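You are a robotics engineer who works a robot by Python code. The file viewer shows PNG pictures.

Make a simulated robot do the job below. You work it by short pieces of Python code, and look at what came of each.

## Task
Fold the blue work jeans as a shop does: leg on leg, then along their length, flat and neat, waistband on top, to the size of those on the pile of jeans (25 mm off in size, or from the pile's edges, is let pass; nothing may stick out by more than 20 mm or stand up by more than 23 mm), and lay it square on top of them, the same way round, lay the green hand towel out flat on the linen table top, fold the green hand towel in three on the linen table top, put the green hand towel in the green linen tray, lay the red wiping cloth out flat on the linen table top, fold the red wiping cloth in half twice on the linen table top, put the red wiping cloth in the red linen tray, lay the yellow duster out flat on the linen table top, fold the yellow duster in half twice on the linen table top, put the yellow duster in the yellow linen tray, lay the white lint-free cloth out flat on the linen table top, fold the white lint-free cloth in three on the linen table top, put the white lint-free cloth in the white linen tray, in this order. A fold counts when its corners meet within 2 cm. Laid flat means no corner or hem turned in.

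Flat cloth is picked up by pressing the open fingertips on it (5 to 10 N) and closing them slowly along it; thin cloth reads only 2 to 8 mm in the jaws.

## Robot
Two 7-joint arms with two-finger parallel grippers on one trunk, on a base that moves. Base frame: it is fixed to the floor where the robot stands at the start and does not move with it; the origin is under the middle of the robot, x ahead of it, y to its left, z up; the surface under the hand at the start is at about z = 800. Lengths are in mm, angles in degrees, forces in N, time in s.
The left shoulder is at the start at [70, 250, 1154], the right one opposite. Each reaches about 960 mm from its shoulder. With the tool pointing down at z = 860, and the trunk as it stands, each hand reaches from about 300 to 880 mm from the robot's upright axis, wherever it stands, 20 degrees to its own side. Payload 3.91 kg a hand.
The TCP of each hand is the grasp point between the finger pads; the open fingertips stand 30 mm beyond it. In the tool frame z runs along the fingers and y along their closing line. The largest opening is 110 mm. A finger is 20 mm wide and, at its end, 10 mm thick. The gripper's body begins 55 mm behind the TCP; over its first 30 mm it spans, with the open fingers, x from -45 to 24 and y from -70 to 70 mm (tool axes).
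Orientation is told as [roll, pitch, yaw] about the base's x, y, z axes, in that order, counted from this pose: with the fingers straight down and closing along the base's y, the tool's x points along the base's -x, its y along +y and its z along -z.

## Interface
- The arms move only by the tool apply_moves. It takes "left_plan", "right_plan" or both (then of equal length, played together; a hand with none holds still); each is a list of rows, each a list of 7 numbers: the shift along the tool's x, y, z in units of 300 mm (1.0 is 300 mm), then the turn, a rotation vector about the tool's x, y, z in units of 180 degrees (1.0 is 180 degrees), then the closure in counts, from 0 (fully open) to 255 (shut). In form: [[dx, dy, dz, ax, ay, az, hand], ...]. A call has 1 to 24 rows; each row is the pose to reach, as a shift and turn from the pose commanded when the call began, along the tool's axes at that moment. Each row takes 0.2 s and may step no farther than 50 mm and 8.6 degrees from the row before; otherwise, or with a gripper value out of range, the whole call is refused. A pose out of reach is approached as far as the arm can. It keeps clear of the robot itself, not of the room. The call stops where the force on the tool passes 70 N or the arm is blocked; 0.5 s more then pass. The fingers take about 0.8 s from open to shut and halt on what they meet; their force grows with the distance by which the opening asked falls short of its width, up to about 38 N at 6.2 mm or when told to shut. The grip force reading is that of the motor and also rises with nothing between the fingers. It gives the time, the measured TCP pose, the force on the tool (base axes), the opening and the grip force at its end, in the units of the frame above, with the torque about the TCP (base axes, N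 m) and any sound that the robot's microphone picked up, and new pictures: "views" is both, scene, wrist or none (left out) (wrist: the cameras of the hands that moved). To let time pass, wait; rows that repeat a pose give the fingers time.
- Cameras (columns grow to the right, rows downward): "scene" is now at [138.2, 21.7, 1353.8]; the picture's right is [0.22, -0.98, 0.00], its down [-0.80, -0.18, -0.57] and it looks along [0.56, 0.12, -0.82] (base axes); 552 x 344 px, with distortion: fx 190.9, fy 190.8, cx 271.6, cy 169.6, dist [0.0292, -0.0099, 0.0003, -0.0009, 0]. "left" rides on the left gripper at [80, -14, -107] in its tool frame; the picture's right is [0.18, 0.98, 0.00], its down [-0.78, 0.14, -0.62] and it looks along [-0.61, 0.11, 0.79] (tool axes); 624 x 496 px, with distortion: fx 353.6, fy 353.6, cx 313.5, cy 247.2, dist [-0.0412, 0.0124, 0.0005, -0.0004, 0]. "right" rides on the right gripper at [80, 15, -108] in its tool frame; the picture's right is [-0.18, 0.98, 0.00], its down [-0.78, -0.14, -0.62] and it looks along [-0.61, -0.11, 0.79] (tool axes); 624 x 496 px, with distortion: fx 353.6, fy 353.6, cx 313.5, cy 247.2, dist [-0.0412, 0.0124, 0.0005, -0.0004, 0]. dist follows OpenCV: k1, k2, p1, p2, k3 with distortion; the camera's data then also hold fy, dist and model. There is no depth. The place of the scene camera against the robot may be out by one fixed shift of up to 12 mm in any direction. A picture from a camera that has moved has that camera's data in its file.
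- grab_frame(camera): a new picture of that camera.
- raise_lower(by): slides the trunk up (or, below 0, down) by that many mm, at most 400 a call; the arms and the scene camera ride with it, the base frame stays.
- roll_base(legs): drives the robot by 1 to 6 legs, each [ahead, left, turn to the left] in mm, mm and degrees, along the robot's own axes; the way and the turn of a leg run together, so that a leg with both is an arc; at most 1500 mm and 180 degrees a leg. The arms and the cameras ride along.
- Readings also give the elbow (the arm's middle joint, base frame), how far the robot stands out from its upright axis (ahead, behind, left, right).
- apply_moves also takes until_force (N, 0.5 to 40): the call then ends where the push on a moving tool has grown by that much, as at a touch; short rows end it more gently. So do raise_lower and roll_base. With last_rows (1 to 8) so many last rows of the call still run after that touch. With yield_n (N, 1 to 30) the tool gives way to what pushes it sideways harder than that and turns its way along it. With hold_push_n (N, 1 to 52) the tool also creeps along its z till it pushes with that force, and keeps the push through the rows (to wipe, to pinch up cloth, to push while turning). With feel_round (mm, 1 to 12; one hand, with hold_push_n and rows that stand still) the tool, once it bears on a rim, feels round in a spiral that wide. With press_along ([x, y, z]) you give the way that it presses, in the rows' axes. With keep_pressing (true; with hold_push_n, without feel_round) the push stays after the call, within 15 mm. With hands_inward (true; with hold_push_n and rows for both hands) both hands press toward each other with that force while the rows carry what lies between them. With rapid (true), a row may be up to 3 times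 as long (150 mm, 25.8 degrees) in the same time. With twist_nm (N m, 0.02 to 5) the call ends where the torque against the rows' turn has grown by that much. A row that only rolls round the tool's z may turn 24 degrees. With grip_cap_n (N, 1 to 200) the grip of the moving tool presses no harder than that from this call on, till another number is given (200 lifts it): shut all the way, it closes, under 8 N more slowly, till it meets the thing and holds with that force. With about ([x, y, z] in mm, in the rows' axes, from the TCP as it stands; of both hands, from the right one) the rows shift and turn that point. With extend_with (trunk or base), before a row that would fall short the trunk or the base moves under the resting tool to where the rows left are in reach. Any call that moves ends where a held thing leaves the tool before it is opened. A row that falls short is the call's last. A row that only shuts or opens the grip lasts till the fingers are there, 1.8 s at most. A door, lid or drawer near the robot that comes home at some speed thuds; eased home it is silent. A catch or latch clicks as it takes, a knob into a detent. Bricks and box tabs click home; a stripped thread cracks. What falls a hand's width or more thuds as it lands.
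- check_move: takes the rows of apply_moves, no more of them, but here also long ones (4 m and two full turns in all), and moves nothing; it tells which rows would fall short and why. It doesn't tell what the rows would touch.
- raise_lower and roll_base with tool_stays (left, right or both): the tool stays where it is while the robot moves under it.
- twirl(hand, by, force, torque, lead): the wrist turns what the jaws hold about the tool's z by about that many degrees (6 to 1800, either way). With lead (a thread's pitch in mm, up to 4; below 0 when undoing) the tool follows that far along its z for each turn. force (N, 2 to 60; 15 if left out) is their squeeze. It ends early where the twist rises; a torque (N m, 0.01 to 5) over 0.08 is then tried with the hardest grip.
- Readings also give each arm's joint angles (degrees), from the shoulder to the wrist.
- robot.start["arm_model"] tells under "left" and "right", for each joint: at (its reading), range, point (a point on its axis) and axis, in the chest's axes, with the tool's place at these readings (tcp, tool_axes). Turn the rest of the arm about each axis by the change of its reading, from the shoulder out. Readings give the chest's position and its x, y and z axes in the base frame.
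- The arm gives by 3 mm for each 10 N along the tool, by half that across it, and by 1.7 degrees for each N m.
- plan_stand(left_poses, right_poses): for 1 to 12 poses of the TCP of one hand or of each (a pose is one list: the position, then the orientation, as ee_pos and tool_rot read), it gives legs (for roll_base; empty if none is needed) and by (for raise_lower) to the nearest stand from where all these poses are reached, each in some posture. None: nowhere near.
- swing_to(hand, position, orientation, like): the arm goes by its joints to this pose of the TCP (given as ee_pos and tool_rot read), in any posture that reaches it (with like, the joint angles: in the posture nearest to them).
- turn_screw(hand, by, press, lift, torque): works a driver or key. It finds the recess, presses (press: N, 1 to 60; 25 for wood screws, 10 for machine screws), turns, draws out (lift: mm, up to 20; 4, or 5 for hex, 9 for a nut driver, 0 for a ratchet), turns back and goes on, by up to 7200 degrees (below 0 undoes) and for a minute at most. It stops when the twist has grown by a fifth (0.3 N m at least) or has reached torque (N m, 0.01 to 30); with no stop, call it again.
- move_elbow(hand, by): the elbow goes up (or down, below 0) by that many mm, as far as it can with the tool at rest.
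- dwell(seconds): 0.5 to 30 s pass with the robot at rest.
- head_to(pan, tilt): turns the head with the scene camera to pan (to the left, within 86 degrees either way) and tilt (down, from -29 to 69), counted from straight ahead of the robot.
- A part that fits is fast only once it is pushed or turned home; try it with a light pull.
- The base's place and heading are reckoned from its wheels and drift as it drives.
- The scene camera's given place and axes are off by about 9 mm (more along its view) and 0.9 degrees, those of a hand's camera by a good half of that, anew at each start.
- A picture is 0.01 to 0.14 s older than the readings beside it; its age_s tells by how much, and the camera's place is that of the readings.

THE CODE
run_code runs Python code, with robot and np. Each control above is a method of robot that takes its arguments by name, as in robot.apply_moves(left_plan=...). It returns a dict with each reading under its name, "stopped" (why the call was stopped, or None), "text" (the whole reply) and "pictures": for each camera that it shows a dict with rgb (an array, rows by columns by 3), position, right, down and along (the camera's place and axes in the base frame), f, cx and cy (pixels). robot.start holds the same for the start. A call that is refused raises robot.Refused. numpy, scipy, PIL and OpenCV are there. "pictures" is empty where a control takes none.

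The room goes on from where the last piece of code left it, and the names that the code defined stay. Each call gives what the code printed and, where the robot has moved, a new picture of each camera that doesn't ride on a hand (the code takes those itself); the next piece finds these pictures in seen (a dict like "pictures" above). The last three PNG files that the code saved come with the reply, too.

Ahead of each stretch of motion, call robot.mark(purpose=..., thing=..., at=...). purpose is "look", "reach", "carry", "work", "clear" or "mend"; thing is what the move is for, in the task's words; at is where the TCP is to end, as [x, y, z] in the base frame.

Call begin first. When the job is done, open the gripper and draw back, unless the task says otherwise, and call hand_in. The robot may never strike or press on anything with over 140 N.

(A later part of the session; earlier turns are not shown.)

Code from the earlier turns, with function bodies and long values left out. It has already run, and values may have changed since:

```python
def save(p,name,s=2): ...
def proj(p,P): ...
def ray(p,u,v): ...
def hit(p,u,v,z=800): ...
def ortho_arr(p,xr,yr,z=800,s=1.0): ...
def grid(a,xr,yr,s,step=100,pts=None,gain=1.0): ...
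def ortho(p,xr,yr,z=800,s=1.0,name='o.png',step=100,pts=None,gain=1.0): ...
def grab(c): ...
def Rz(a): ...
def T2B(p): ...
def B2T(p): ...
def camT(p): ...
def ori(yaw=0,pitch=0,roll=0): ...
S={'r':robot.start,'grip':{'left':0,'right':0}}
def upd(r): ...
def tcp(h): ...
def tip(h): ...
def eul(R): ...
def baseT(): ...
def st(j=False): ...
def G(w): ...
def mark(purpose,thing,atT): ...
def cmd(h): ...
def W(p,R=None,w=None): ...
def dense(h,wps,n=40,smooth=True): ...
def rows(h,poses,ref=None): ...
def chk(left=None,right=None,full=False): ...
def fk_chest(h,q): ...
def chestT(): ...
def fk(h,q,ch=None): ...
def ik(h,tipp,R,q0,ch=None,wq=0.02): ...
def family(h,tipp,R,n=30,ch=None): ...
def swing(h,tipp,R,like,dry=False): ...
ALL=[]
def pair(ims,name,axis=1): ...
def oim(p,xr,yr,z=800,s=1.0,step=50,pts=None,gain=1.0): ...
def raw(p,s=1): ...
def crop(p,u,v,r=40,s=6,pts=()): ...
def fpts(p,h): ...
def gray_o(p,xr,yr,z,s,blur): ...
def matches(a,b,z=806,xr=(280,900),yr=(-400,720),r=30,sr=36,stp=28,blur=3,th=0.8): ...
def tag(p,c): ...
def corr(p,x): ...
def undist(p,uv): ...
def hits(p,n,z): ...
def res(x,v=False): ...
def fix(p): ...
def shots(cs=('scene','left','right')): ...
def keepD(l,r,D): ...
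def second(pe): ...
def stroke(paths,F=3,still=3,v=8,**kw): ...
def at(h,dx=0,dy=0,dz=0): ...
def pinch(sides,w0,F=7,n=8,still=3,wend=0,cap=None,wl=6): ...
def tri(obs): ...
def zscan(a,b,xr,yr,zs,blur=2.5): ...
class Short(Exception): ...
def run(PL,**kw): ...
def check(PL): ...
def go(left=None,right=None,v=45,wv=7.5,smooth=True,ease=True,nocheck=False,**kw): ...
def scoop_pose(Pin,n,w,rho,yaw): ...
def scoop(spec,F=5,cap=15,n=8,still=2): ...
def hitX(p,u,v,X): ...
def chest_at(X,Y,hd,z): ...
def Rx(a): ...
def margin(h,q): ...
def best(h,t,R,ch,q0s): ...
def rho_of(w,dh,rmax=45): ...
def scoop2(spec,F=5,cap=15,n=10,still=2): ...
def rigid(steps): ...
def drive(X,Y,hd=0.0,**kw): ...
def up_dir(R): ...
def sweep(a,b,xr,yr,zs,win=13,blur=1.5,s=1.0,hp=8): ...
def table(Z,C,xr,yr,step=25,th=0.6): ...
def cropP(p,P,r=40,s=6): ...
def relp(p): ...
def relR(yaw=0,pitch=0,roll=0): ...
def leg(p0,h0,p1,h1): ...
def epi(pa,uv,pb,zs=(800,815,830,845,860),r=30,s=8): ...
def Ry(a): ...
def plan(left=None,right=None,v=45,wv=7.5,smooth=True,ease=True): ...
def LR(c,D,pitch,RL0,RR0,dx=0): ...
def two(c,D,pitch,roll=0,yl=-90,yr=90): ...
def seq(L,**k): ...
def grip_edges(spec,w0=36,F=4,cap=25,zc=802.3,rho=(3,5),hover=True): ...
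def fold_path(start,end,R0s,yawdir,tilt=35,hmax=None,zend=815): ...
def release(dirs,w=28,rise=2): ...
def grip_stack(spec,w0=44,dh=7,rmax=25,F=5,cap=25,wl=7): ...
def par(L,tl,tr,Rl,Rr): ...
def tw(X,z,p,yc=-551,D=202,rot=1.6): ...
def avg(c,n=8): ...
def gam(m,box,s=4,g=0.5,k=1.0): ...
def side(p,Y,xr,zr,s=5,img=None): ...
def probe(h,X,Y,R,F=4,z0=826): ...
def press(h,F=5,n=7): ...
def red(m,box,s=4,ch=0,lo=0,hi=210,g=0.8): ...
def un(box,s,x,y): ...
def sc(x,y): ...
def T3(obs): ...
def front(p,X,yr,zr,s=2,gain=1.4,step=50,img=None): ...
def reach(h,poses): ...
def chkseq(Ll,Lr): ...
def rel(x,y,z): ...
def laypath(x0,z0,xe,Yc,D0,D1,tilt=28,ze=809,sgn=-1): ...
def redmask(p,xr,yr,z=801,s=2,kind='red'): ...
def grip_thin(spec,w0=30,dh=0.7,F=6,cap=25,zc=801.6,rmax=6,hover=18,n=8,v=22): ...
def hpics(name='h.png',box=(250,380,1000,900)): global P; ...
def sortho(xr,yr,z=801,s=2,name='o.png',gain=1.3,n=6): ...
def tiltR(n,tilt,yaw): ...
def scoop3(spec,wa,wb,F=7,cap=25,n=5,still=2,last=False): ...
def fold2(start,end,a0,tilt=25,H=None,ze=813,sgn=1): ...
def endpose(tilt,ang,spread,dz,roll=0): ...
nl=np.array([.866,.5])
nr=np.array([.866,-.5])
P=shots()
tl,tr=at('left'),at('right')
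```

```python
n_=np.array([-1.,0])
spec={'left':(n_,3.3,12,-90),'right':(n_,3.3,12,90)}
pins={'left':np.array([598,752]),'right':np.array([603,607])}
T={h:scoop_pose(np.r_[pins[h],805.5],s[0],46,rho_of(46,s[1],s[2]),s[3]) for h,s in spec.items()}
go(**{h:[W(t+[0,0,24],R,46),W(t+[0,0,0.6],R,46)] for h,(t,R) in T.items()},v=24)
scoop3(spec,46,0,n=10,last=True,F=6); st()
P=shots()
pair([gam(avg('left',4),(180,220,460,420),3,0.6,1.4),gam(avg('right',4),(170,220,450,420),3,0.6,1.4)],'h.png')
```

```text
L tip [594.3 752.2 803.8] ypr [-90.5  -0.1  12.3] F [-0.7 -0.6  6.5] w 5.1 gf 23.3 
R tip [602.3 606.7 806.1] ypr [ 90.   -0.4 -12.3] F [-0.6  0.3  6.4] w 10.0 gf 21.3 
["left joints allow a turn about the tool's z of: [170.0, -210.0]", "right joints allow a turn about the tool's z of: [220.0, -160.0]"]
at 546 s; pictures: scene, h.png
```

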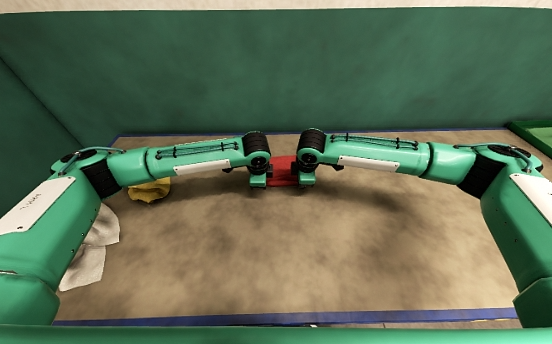

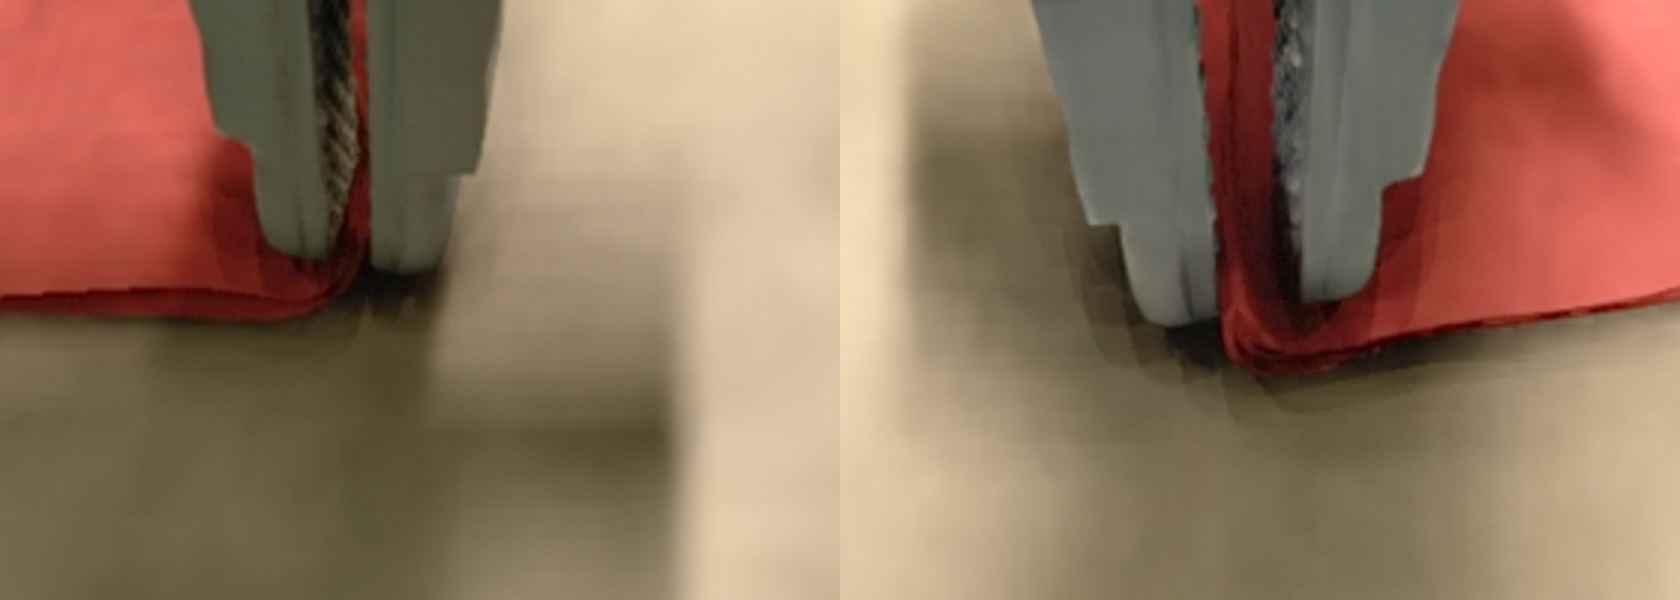

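```python
mark('carry','red wiping cloth',[560,680,1110])
tl,tr=at('left'),at('right'); print(tl,tr)
c=(tl+tr)/2; D=145
Ll,Lr=seq([([c[0]+8,c[1],840],D,-10,0),([c[0]+35,c[1],920],D,-10,4),([c[0]+25,c[1],1000],D,-12,6),([c[0]-30,c[1],1085],D,-15,6)])
go(Ll,Lr,v=28); st(True)
upd(robot.dwell(seconds=0.5))
P=shots()
front(P['scene'],c[0]-30,(int(c[1])-150,int(c[1])+150),(880,1150),3,img=avg('scene',8)).save('o.png')
pair([gam(avg('left',4),(150,200,500,496),2,0.6,1.4),gam(avg('right',4),(130,200,480,496),2,0.6,1.4)],'h.png')
```

```text
[594.76051483 752.22158497 801.88266398] [602.66094723 606.6637539  804.22279794]
L tip [ 569.7  750.7 1086. ] ypr [-91.2  -5.7  14.6] F [ 0.8  0.5 -0.3] w 3.8 gf 21.8 [  95   28  -72  110   88 -100  -10]
R tip [ 568.9  607.5 1083.8] ypr [ 91.5  -5.7 -14.7] F [-0.5 -0.2 -0.2] w 6.5 gf 21.2 [ 96  34 -73 112  89 -98 -13]
["left joints allow a turn about the tool's z of: [160.0, -180.0]", "right joints allow a turn about the tool's z of: [180.0, -150.0]"]
at 551 s; pictures: scene, o.png, h.png
```

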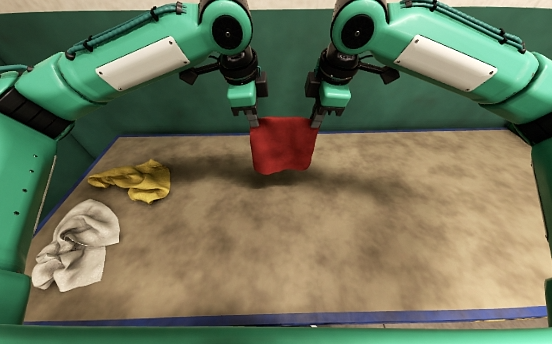

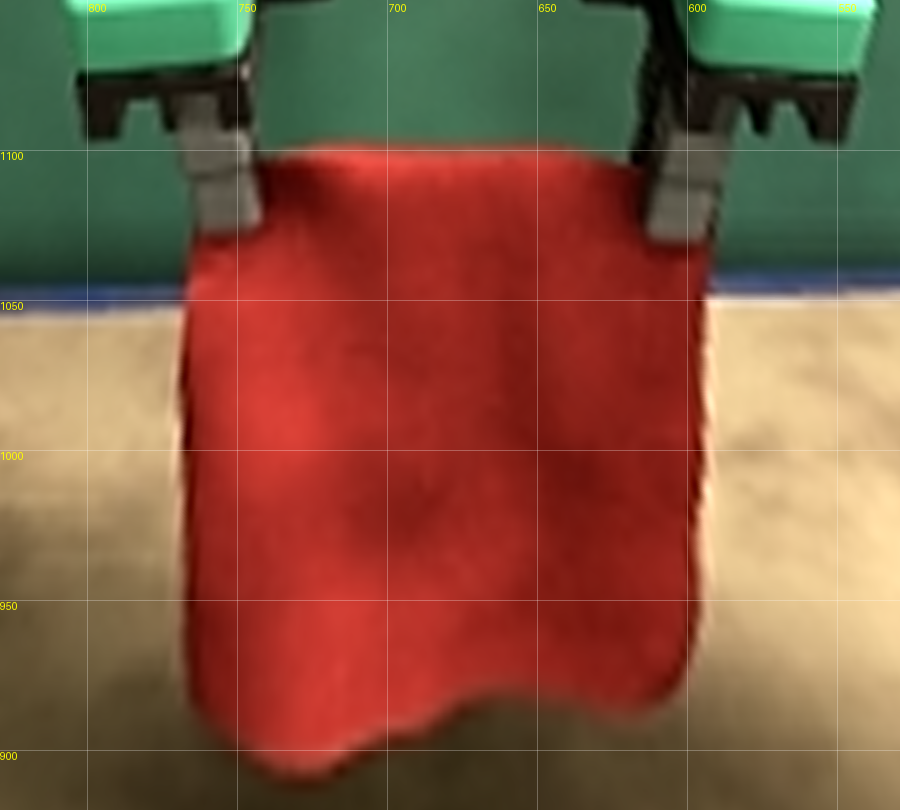

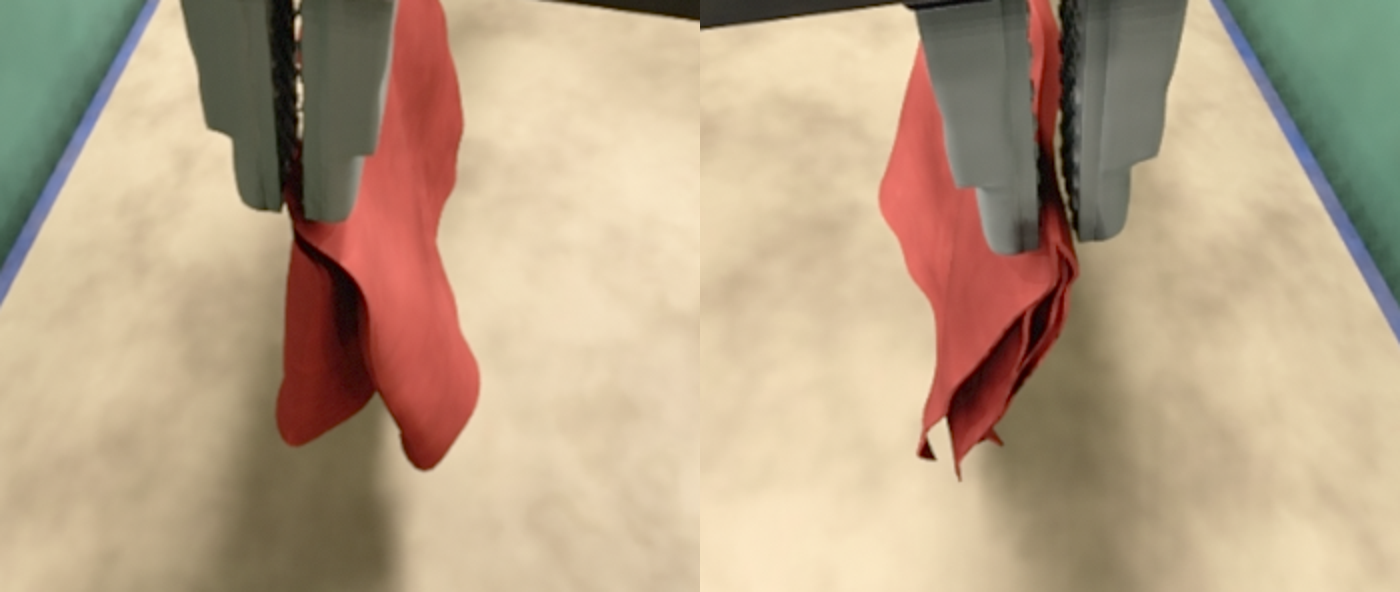

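```python
mr=avg('right',8); ml=avg('left',8)
pair([gam(ml,(260,330,420,460),4,0.6,1.3),gam(mr,(210,350,320,460),5,0.6,1.3)],'h.png')
# heights: the left corners in left cam and scene
for nm,c_,uv in (('L near','left',un((150,200),2,425,468)),('L far','left',un((150,200),2,295,445)),('R a','right',un((130,200),2,260,480)),('R b','right',un((130,200),2,228,458))):
    print(nm,[hit(P[c_],*uv,z).round(0) for z in (915,930,945)])
```

```text
L near [array([560., 759., 915.]), array([558., 764., 930.]), array([555., 769., 945.])]
L far [array([613., 756., 915.]), array([608., 761., 930.]), array([603., 766., 945.])]
R a [array([572., 604., 915.]), array([570., 599., 930.]), array([567., 595., 945.])]
R b [array([561., 613., 915.]), array([559., 608., 930.]), array([557., 603., 945.])]
at 551 s; pictures: h.png
```

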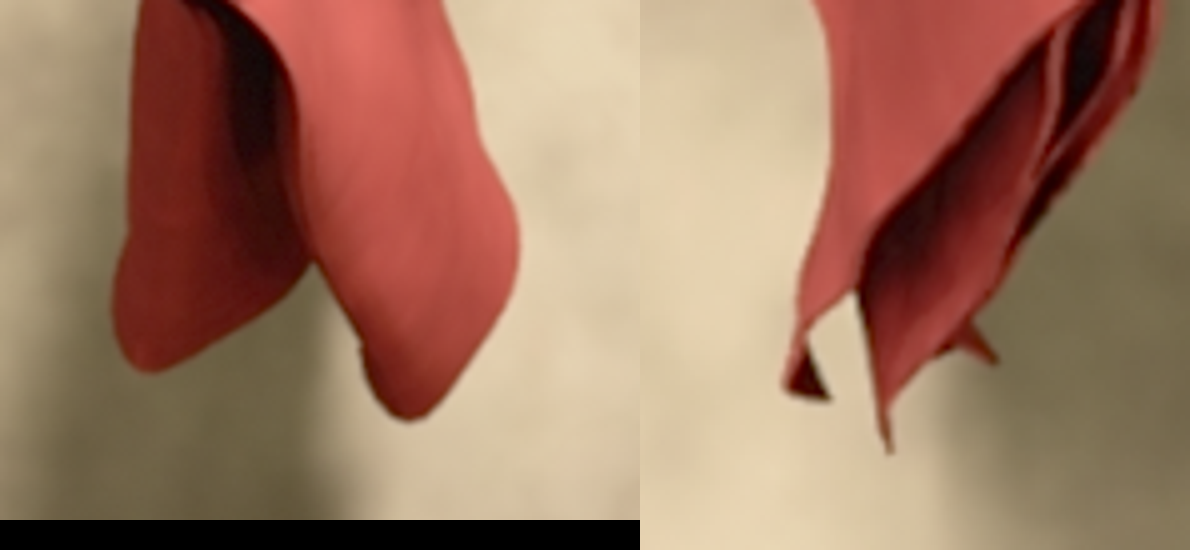

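```python
def drive2(X,Y,hd=0.0):
    b_,h0,c_,h=baseT(); d_=np.array([X-b_[0],Y-b_[1],0.]); w=hd-h
    v=Rz(-(h+w/2))@d_/np.sinc(w/360)
    r=upd(robot.roll_base(legs=[[float(v[0])/2,float(v[1])/2,float(w)/2]]*2))
    if r['stopped']: print('STOP',r['stopped'])
b=baseT()[0]
mark('carry','red wiping cloth',[510,-862,1130])
Ll,Lr=seq([([b[0]+545,b[1],1108],D,-17,6)])
go(Ll,Lr,v=20)
drive2(-35,-870); print(baseT()); st(True)
P=shots()
save(P['scene'],'s.png',2)
pair([oim(P[c_],(230,560),(-1020,-700),808,1.8,gain=1.4) for c_ in ('left','right')],'o2.png')
q=sortho((200,620),(-1060,-640),z=838,s=2)
```

```text
(array([ -38.04857081, -837.22211883]), -0.1999999999999993, array([ -32.57053948, -838.38881192, 1143.3       ]), np.float64(0.08181586027845573))
L tip [ 502.4 -765.9 1106.3] ypr [-91.5  -5.7  16.8] F [ 1.3 -1.2  0. ] w 3.8 gf 22.4 [  97   31  -70  112   88 -101  -10]
R tip [ 506.5 -910.6 1108. ] ypr [ 91.8  -5.7 -17.1] F [ 0.5  0.  -0.7] w 6.5 gf 20.8 [ 99  32 -72 112  89 -99 -11]
at 562 s; pictures: scene, s.png, o2.png, o.png
```

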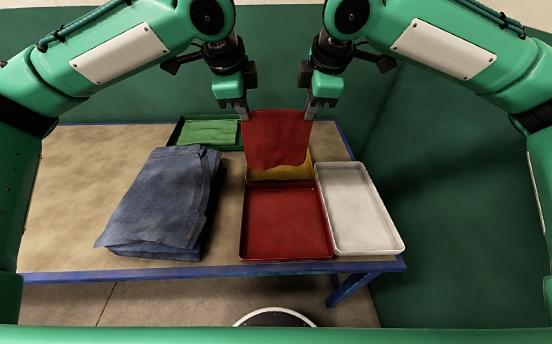

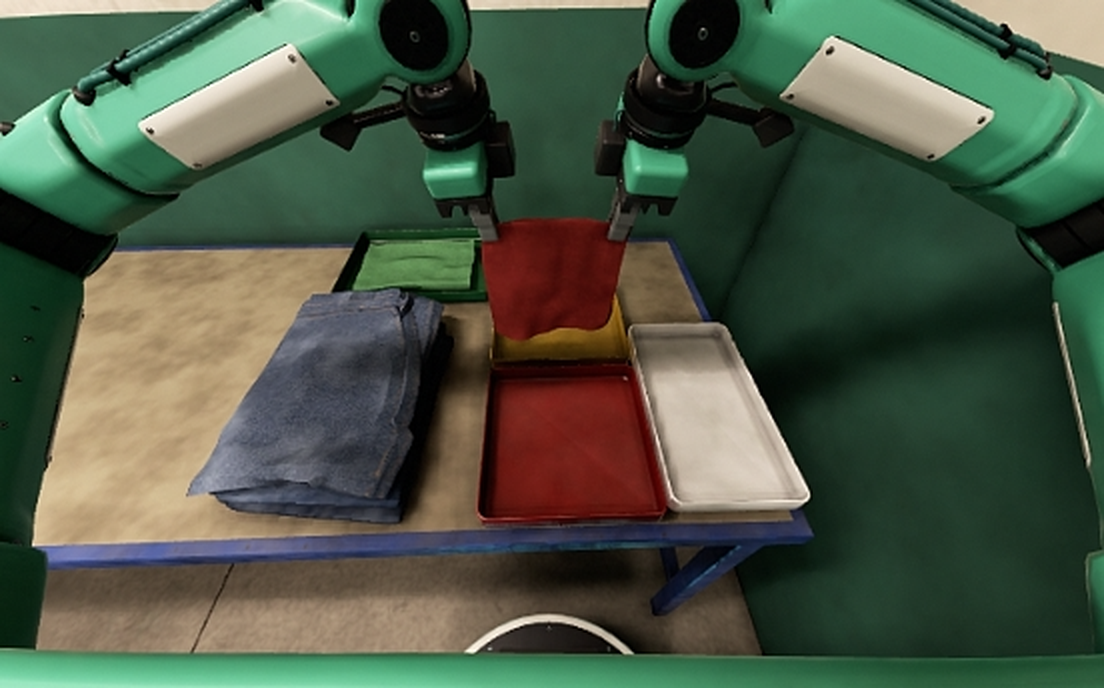

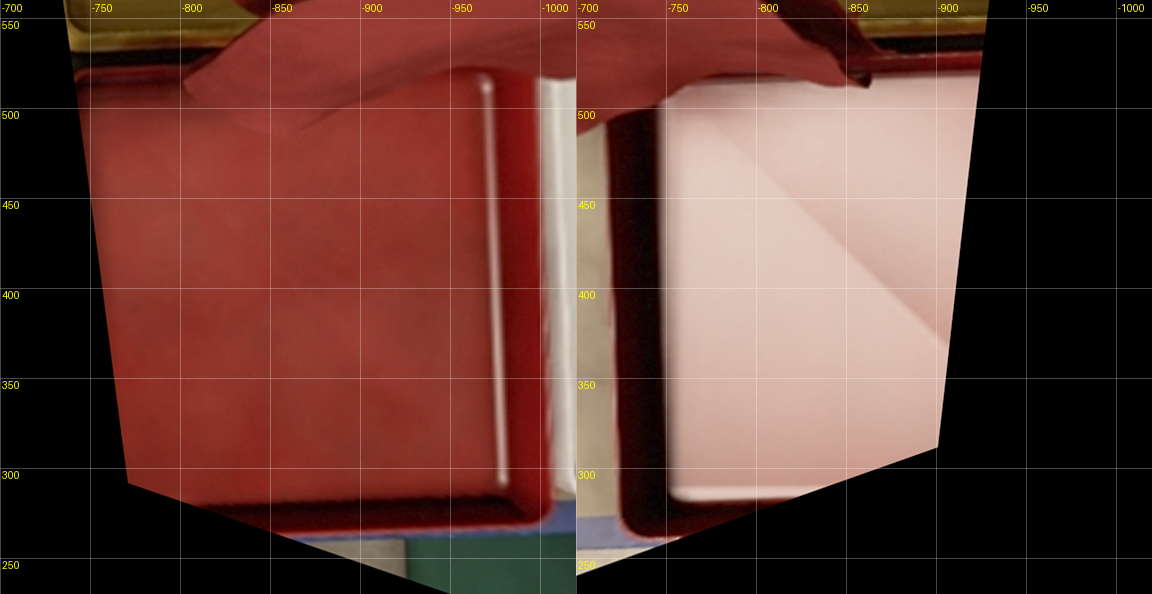

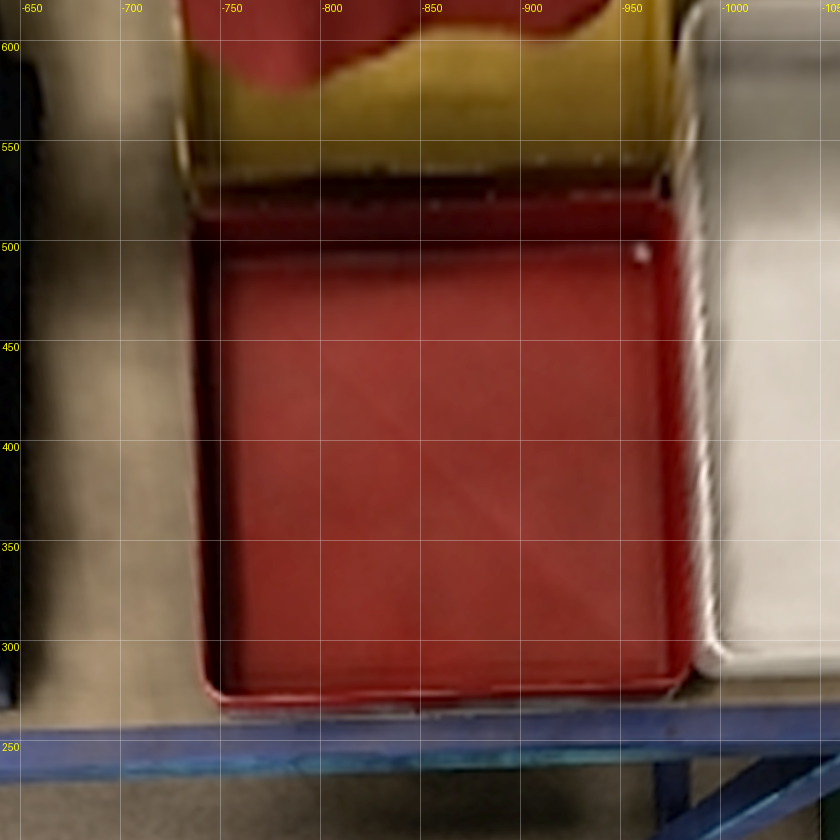

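```python
def tw2(X,z,p,yc,D,rot=2.0,roll=6):
    dx=np.tan(np.radians(rot))*D/2
    return (W([X-dx,yc+D/2,z],Rz(rot)@Ry(p)@Rx(-roll)@ori(-90)),W([X+dx,yc-D/2,z],Rz(rot)@Ry(p)@Rx(roll)@ori(90)))
L=[tw2(570,1050,-12,-853,D),tw2(585,998,-10,-857,D),tw2(553,978,-10,-858,D),tw2(500,958,-12,-859,D),tw2(440,915,-16,-861,D),tw2(388,865,-20,-862,D),tw2(354,832,-24,-863,D,roll=3),tw2(338,819,-25,-864,D,roll=2)]
Ll=[a for a,b_ in L]; Lr=[b_ for a,b_ in L]
mark('carry','red wiping cloth into the red linen tray',[338,-864,846])
go(Ll,Lr,v=22); st(True)
P=shots()
pair([gam(avg('left',4),(0,150,624,496),1,0.6,1.4),gam(avg('right',4),(0,150,624,496),1,0.6,1.4)],'h.png')
q=sortho((250,560),(-1020,-700),z=812,s=3,gain=1.8)
```

```text
L tip [ 337.3 -792.2  819. ] ypr [-89.   -1.9  25. ] F [-0.4 -0.8  0.1] w 3.8 gf 22.1 [  70   24  -99  138   41 -101   24]
R tip [ 339.1 -938.8  819.1] ypr [ 92.9  -1.9 -25.1] F [ 0.8 -0.2  1.9] w 6.6 gf 21.4 [ 68  36 -98 144  38 -97  14]
["left joints allow a turn about the tool's z of: [250.0, -170.0]", "right joints allow a turn about the tool's z of: [190.0, -230.0]"]
at 568 s; pictures: scene, h.png, o.png
```

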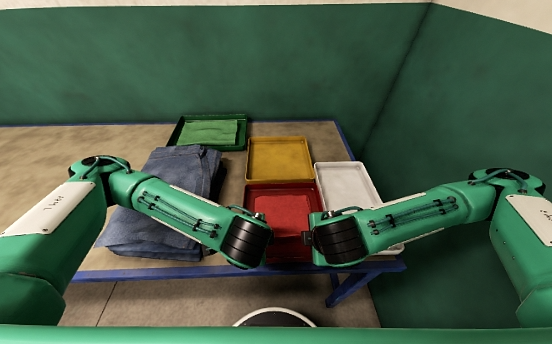

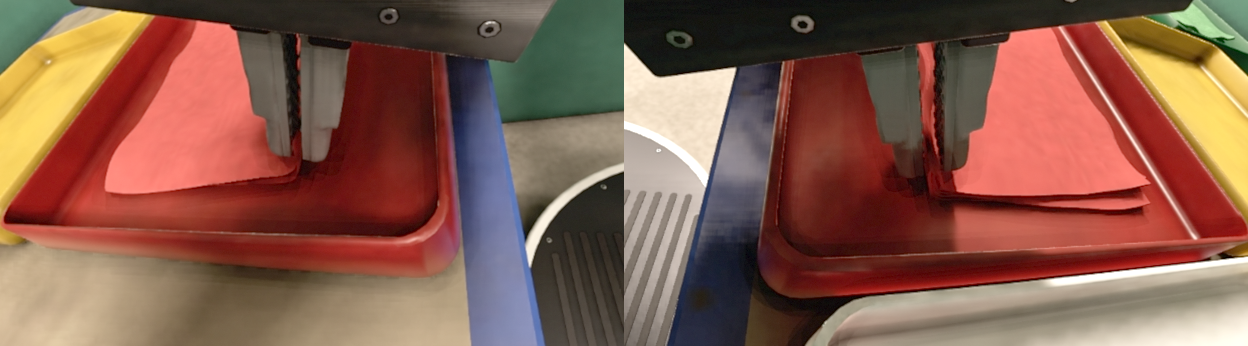

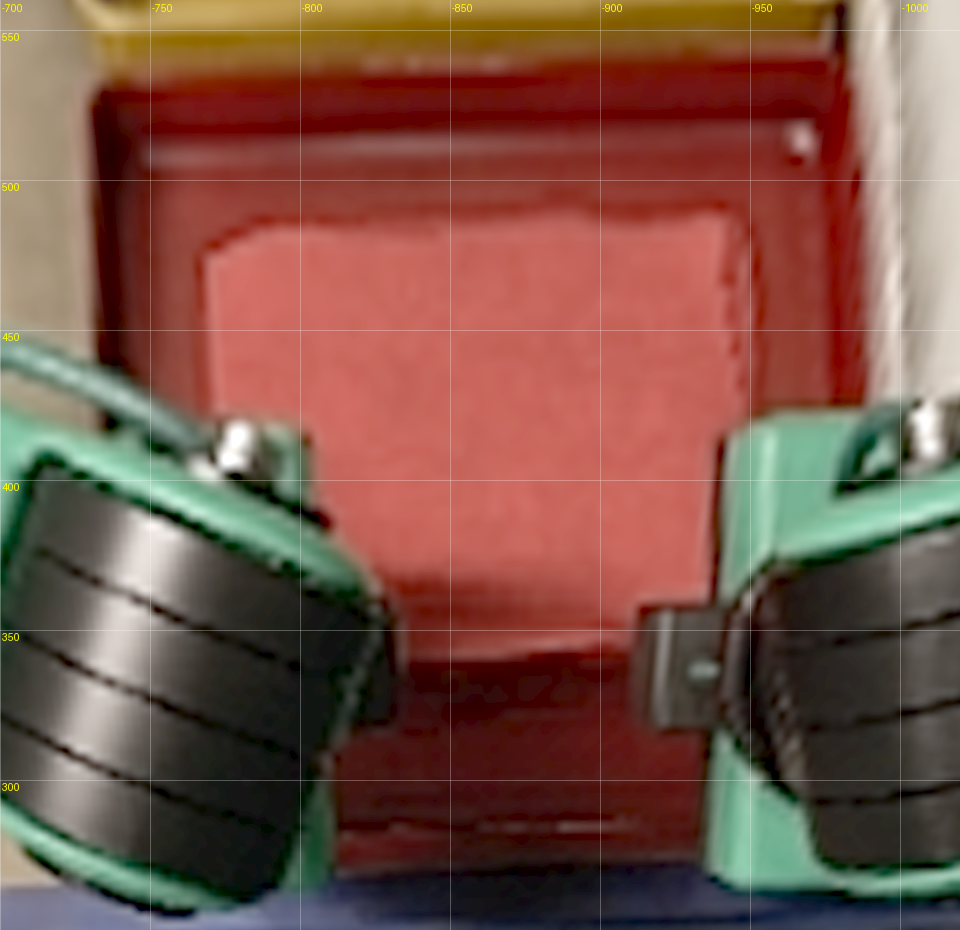

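```python
mark('clear','red wiping cloth',[420,-864,930])
tl,tr=at('left'),at('right')
def RR(p,s): return Rz(2)@Ry(p)@Rx(-s*2)@ori(-90*s)
go([W(tl+[-3,0,4],RR(-22,1),18),W(tl+[-8,0,8],RR(-18,1),32),W(tl+[-14,0,30],RR(-12,1),36)],[W(tr+[-3,0,4],RR(-22,-1),18),W(tr+[-8,0,8],RR(-18,-1),32),W(tr+[-14,0,30],RR(-12,-1),36)],v=10,ease=False)
go([W(tl+[0,5,70],RR(-8,1),50),W([410,-765,905],Rx(-12)@ori(-88),90)],[W(tr+[0,-5,70],RR(-8,-1),50),W([420,-960,905],Rx(12)@ori(92),90)],v=30); st()
P=shots()
pair([gam(avg('left',4),(100,150,524,496),2,0.7,1.3),gam(avg('right',4),(100,150,524,496),2,0.7,1.3)],'h.png')
q=sortho((250,560),(-1020,-700),z=812,s=3,gain=1.8)
```

```text
L tip [ 411.4 -766.4  904.9] ypr [-87.9 -12.5  -0.2] F [-0.4  0.2  0.6] w 90.6 gf 0.1 
R tip [ 419.8 -954.8  905.9] ypr [ 92.  -12.1  -0.1] F [-0.7 -0.9  0.3] w 90.5 gf 0.1 
["left joints allow a turn about the tool's z of: [170.0, -180.0]", "right joints allow a turn about the tool's z of: [190.0, -150.0]", 'the right forearm leant on something, up to 37 N', 'hardest press of base, trunk or arm so far: 37 N']
at 572 s; hardest press of base, trunk or arm so far: 37 N; pictures: scene, h.png, o.png
```

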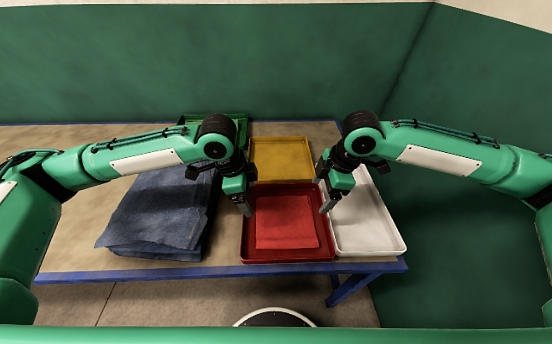

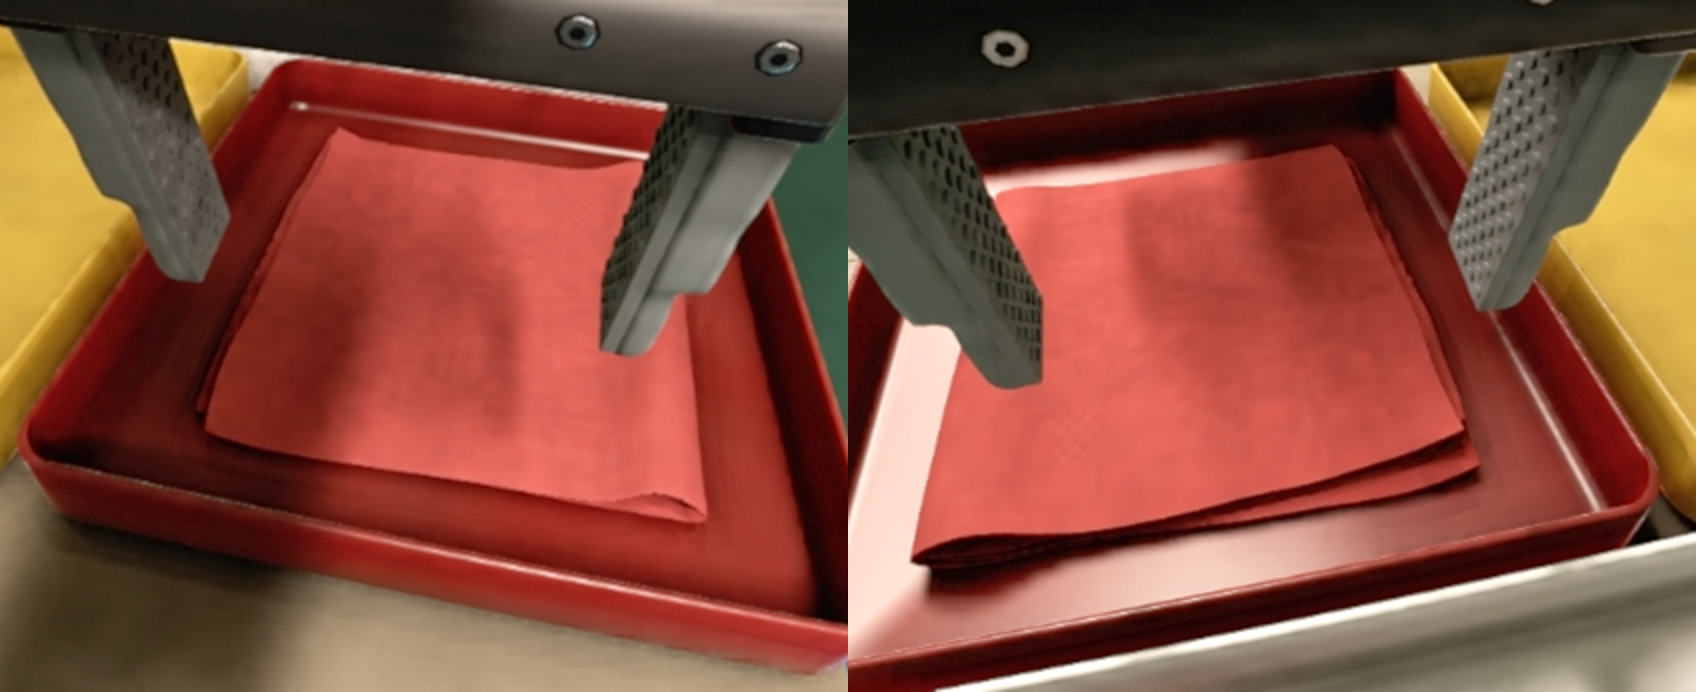

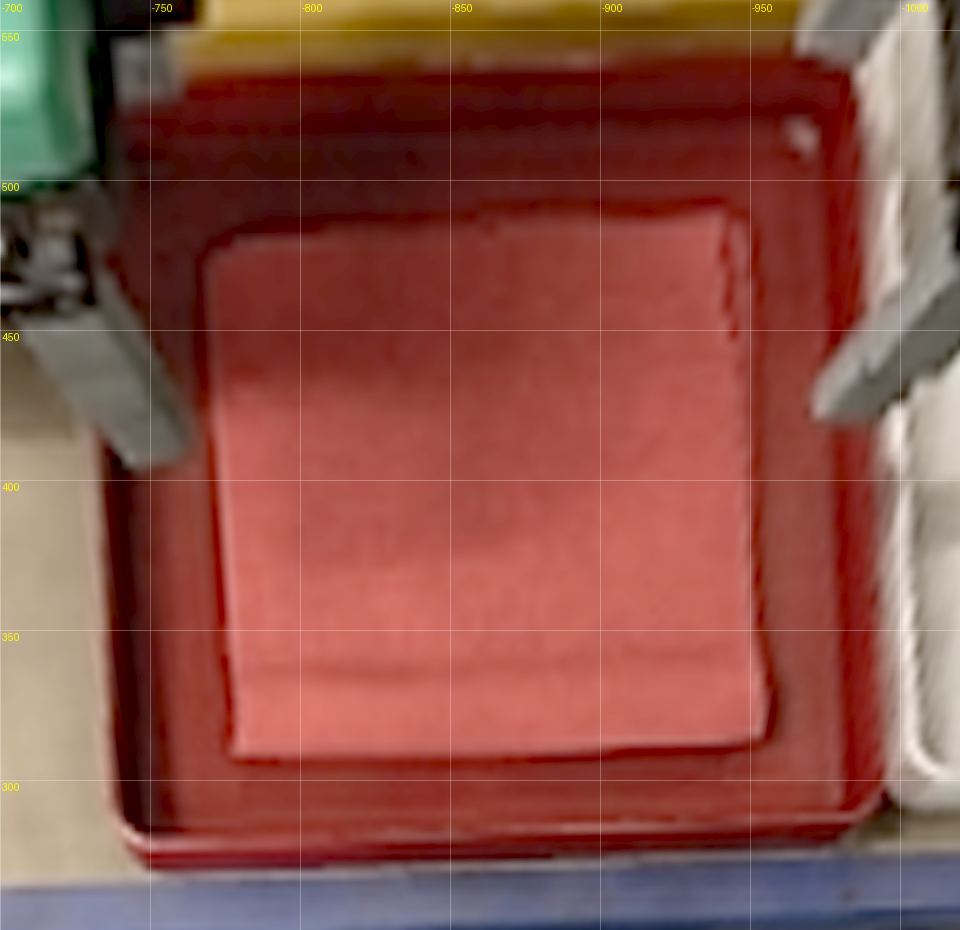

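```python
print(S['r']['text'])
pts=fk('right',S['r']['right_joint angles'])[2]; print([np.round(p) for p in pts])
mr=avg('right',12)
gam(mr,(360,320,440,410),10,0.6,1.4).save('a.png')
q=sortho((-200,1000),(-1600,-900),z=0,s=0.8,name='o.png')
```

```text
clock: 572.0
left_ee_pos: [548.7, -667.5, 934.2]
left_tool_rot: [-0.2, -12.5, -76.9]
left_force: [-0.4, 0.1, 0.6]
left_torque: [0.0, 0.03, 0.01]
left_gripper_width: 90.6
left_grip_force: 0.1
left_joint angles: [73.4, 37.0, -75.3, 124.6, 82.0, -88.8, -2.9]
left_elbow: [412.7, -285.4, 1054.5]
right_ee_pos: [595.6, -863.3, 935.2]
right_tool_rot: [-0.1, -12.1, 103.0]
right_force: [-0.5, -1.0, 0.3]
right_torque: [-0.02, 0.0, -0.04]
right_gripper_width: 90.5
right_grip_force: 0.1
right_joint angles: [74.8, 45.5, -76.1, 125.2, 85.4, -86.4, -13.9]
right_elbow: [574.3, -1272.2, 1073.0]
left joints allow a turn about the tool's z of: [170.0, -180.0]
right joints allow a turn about the tool's z of: [190.0, -150.0]
the right forearm leant on something, up to 37 N
trunk travel left (down, up): [-579.0, 361.0]
robot x, y, heading: [122.4, -828.8, 10.8]
stands out: [518.0, 290.0, 555.0, 594.0]
chest position: [129.4, -823.5, 1143.7]
chest axes: [[0.9812, 0.1928, -0.0063], [-0.1928, 0.9812, -0.004], [0.0054, 0.0051, 1.0]]
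head pan, tilt: [0.0, 47.0]
hardest press of base, trunk or arm so far: 37 N
[array([   37., -1010.,  1144.]), array([   37., -1086.,  1144.]), array([  118., -1171.,  1122.]), array([  322., -1357.,  1071.]), array([  366., -1246.,  1086.]), array([  418., -1003.,  1122.]), array([ 418., -991., 1069.])]
at 572 s; hardest press of base, trunk or arm so far: 37 N; pictures: a.png, o.png
```

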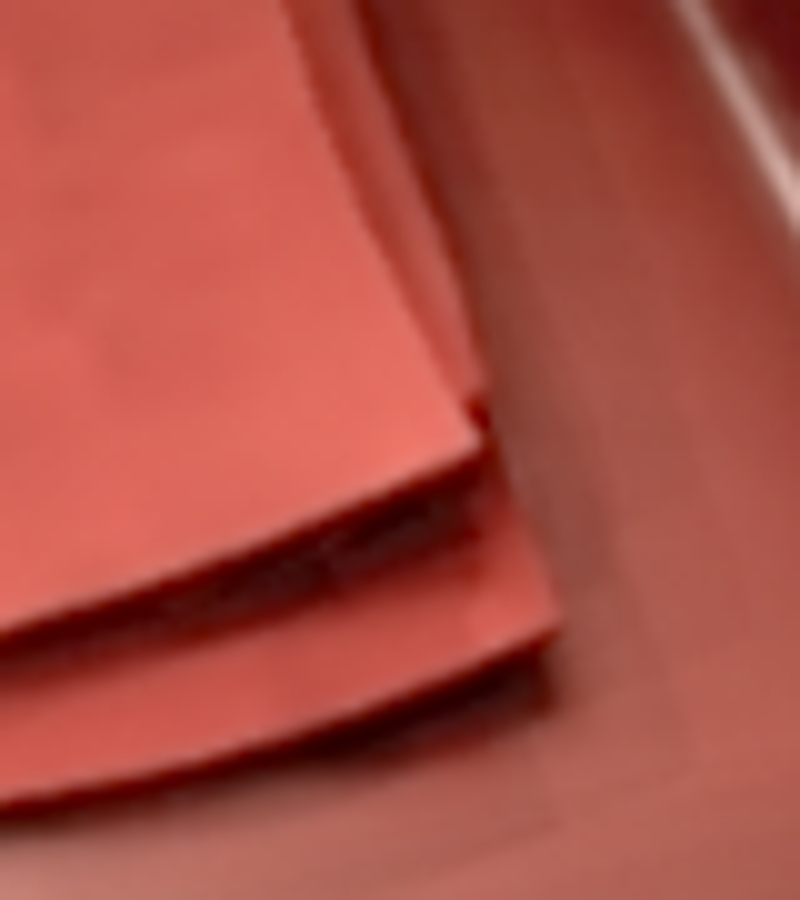

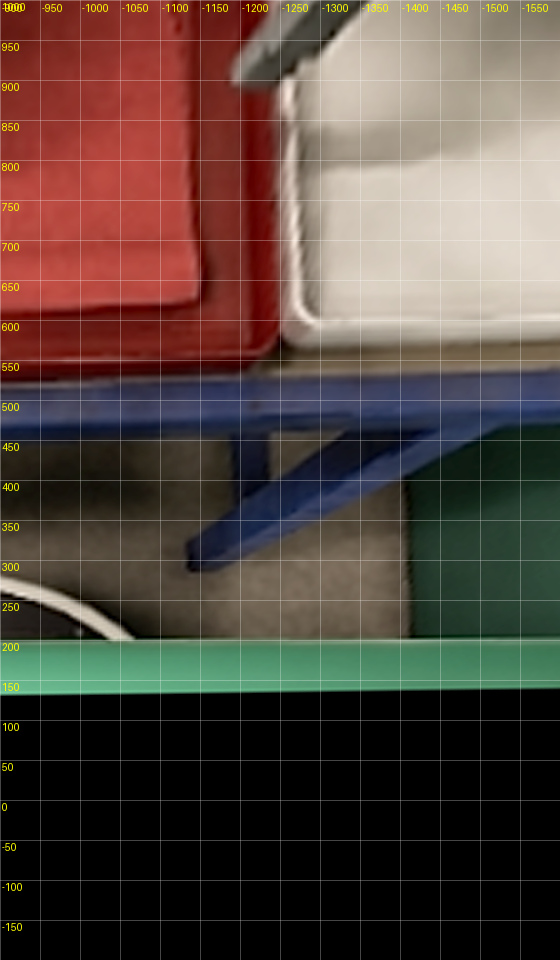

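```python
idx=[i for i,p in enumerate(ALL) if p['cam']=='right'][-3:]; print(idx,[np.round(ALL[i]['hand']['right'][0]) for i in idx])
pa=ALL[idx[-2]]; pb=ALL[idx[-1]]
gam(pa['rgb'].astype(float),(470,305,550,380),11,0.6,1.5).save('a.png')
idl=[i for i,p in enumerate(ALL) if p['cam']=='left'][-1]
gam(avg('left',12),(230,195,310,265),11,0.7,1.3).save('b.png')
```

```text
[327, 331, 335] [array([ 498., -914., 1137.]), array([ 326., -940.,  846.]), array([ 420., -961.,  935.])]
at 572 s; hardest press of base, trunk or arm so far: 37 N; pictures: a.png, b.png
```

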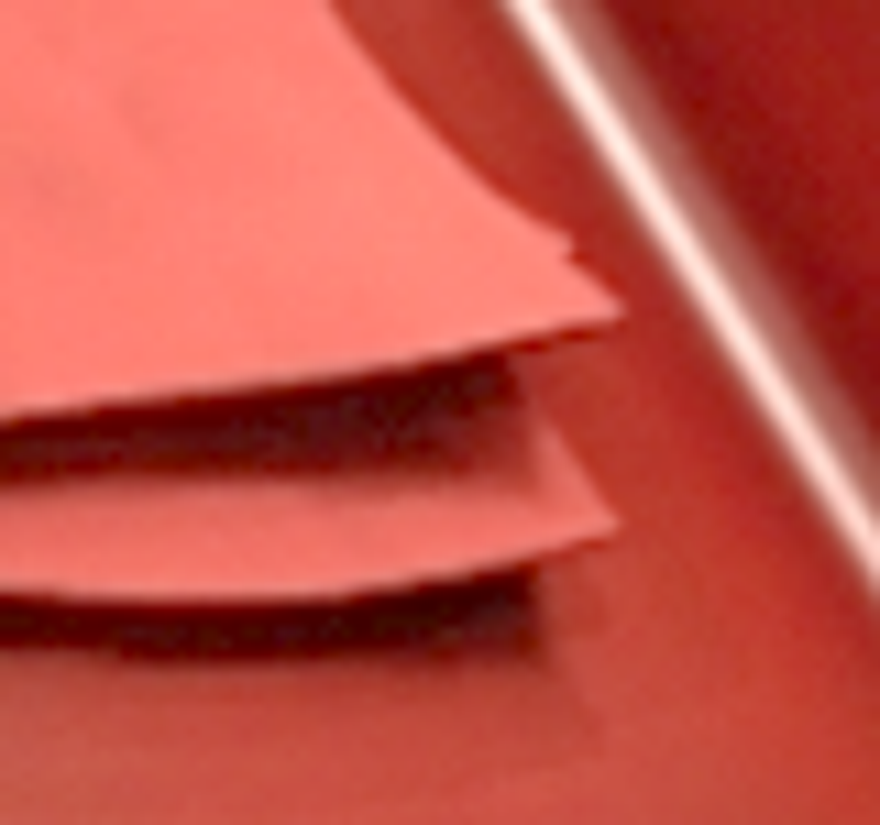

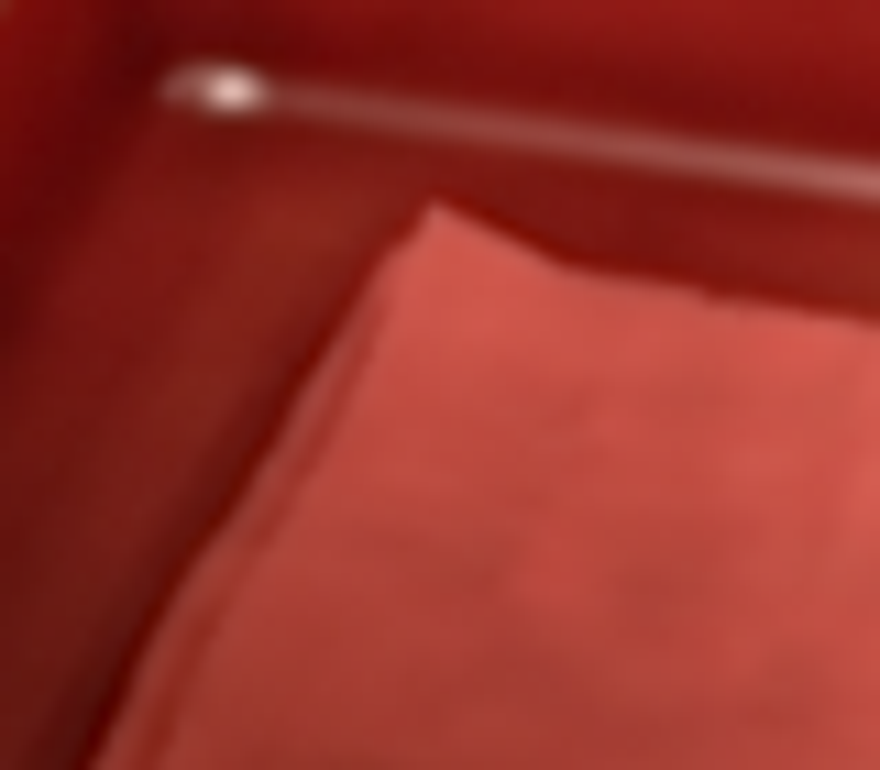

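```python
A=[(575,243),(625,315),(620,523)]; B=[(484,395),(484,440),(560,630)]
Xs=[]
for a_,b_ in zip(A,B):
    X,res=T3([(pa,*un((470,305),11,*a_)),(pb,*un((360,320),10,*b_))]); print(X,res); Xs.append(X)
print([np.round(np.linalg.norm(Xs[i]-Xs[j]),1) for i in range(3) for j in range(i)])
```

```text
[ 483.2 -943.1  819.2] [array([-0.1, -0.4]), array([0.2, 0.4])]
[ 481.5 -947.8  820.8] [array([0. , 0.6]), array([-0.1, -0.6])]
[ 484.6 -956.4  812.5] [array([-0.1, -0.3]), array([0.1, 0.3])]
[np.float64(5.2), np.float64(15.0), np.float64(12.3)]
at 572 s; hardest press of base, trunk or arm so far: 37 N; pictures: none, as the robot has not moved
```

```python
b=baseT()[0]
mark('clear','red wiping cloth',[b[0]+560,b[1]-60,1010])
go([W([440,-735,960],Rx(-8)@ori(-70),80),W([b[0]+560,b[1]+190,985],ori(-10,10,-10),70)],[W([440,-890,950],Rx(4)@ori(75),80),W([b[0]+560,b[1]-60,985],ori(10,10,10),70)],v=35); st(True)
print(S['r']['stands out'])
mark('reach','yellow duster',[600,1200,1010])
drive2(20,1000); print(baseT()); st(True); print(S['r']['stands out'])
P=shots()
save(P['scene'],'s.png',2)
pair([raw(P['left'],1).rotate(180),raw(P['right'],1).rotate(180)],'h.png')
q=sortho((-200,1000),(1200,1900),z=0,s=0.8,name='o.png')
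```

```text
L tip [ 521.9 -645.4  986. ] ypr [-10.4   9.7  -9.8] F [1.  0.3 0.2] w 69.4 gf 0.1 [  83   42  -71   99  101 -104   50]
R tip [ 522.5 -900.7  986.5] ypr [ 9.8  9.7 10. ] F [-0.4  0.4 -0.1] w 70.1 gf 0.2 [ 86  28 -76  95 101 -99  60]
["left joints allow a turn about the tool's z of: [220.0, -120.0]", "right joints allow a turn about the tool's z of: [110.0, -230.0]", 'the right forearm leant on something, up to 37 N', 'hardest press of base, trunk or arm so far: 37 N']
[662.0, 290.0, 587.0, 495.0]
(array([ 15.36712858, 980.48203011]), 0.09999999999999964, array([  20.01089013,  977.64381258, 1143.        ]), np.float64(0.15711412657658114))
L tip [ 573.1 1171.2  984.9] ypr [-10.4  10.   -9.8] F [-0.2 -0.1 -0.4] w 69.4 gf 0.1 [  83   42  -71   99  101 -104   49]
R tip [573.7 915.4 986.1] ypr [ 9.9  9.7 10. ] F [-0.1 -0.2 -0.6] w 70.1 gf 0.0 [ 86  28 -76  95 101 -99  60]
['hardest press of base, trunk or arm so far: 37 N']
[662.0, 290.0, 586.0, 497.0]
at 586 s; hardest press of base, trunk or arm so far: 37 N; pictures: scene, s.png, h.png, o.png
```

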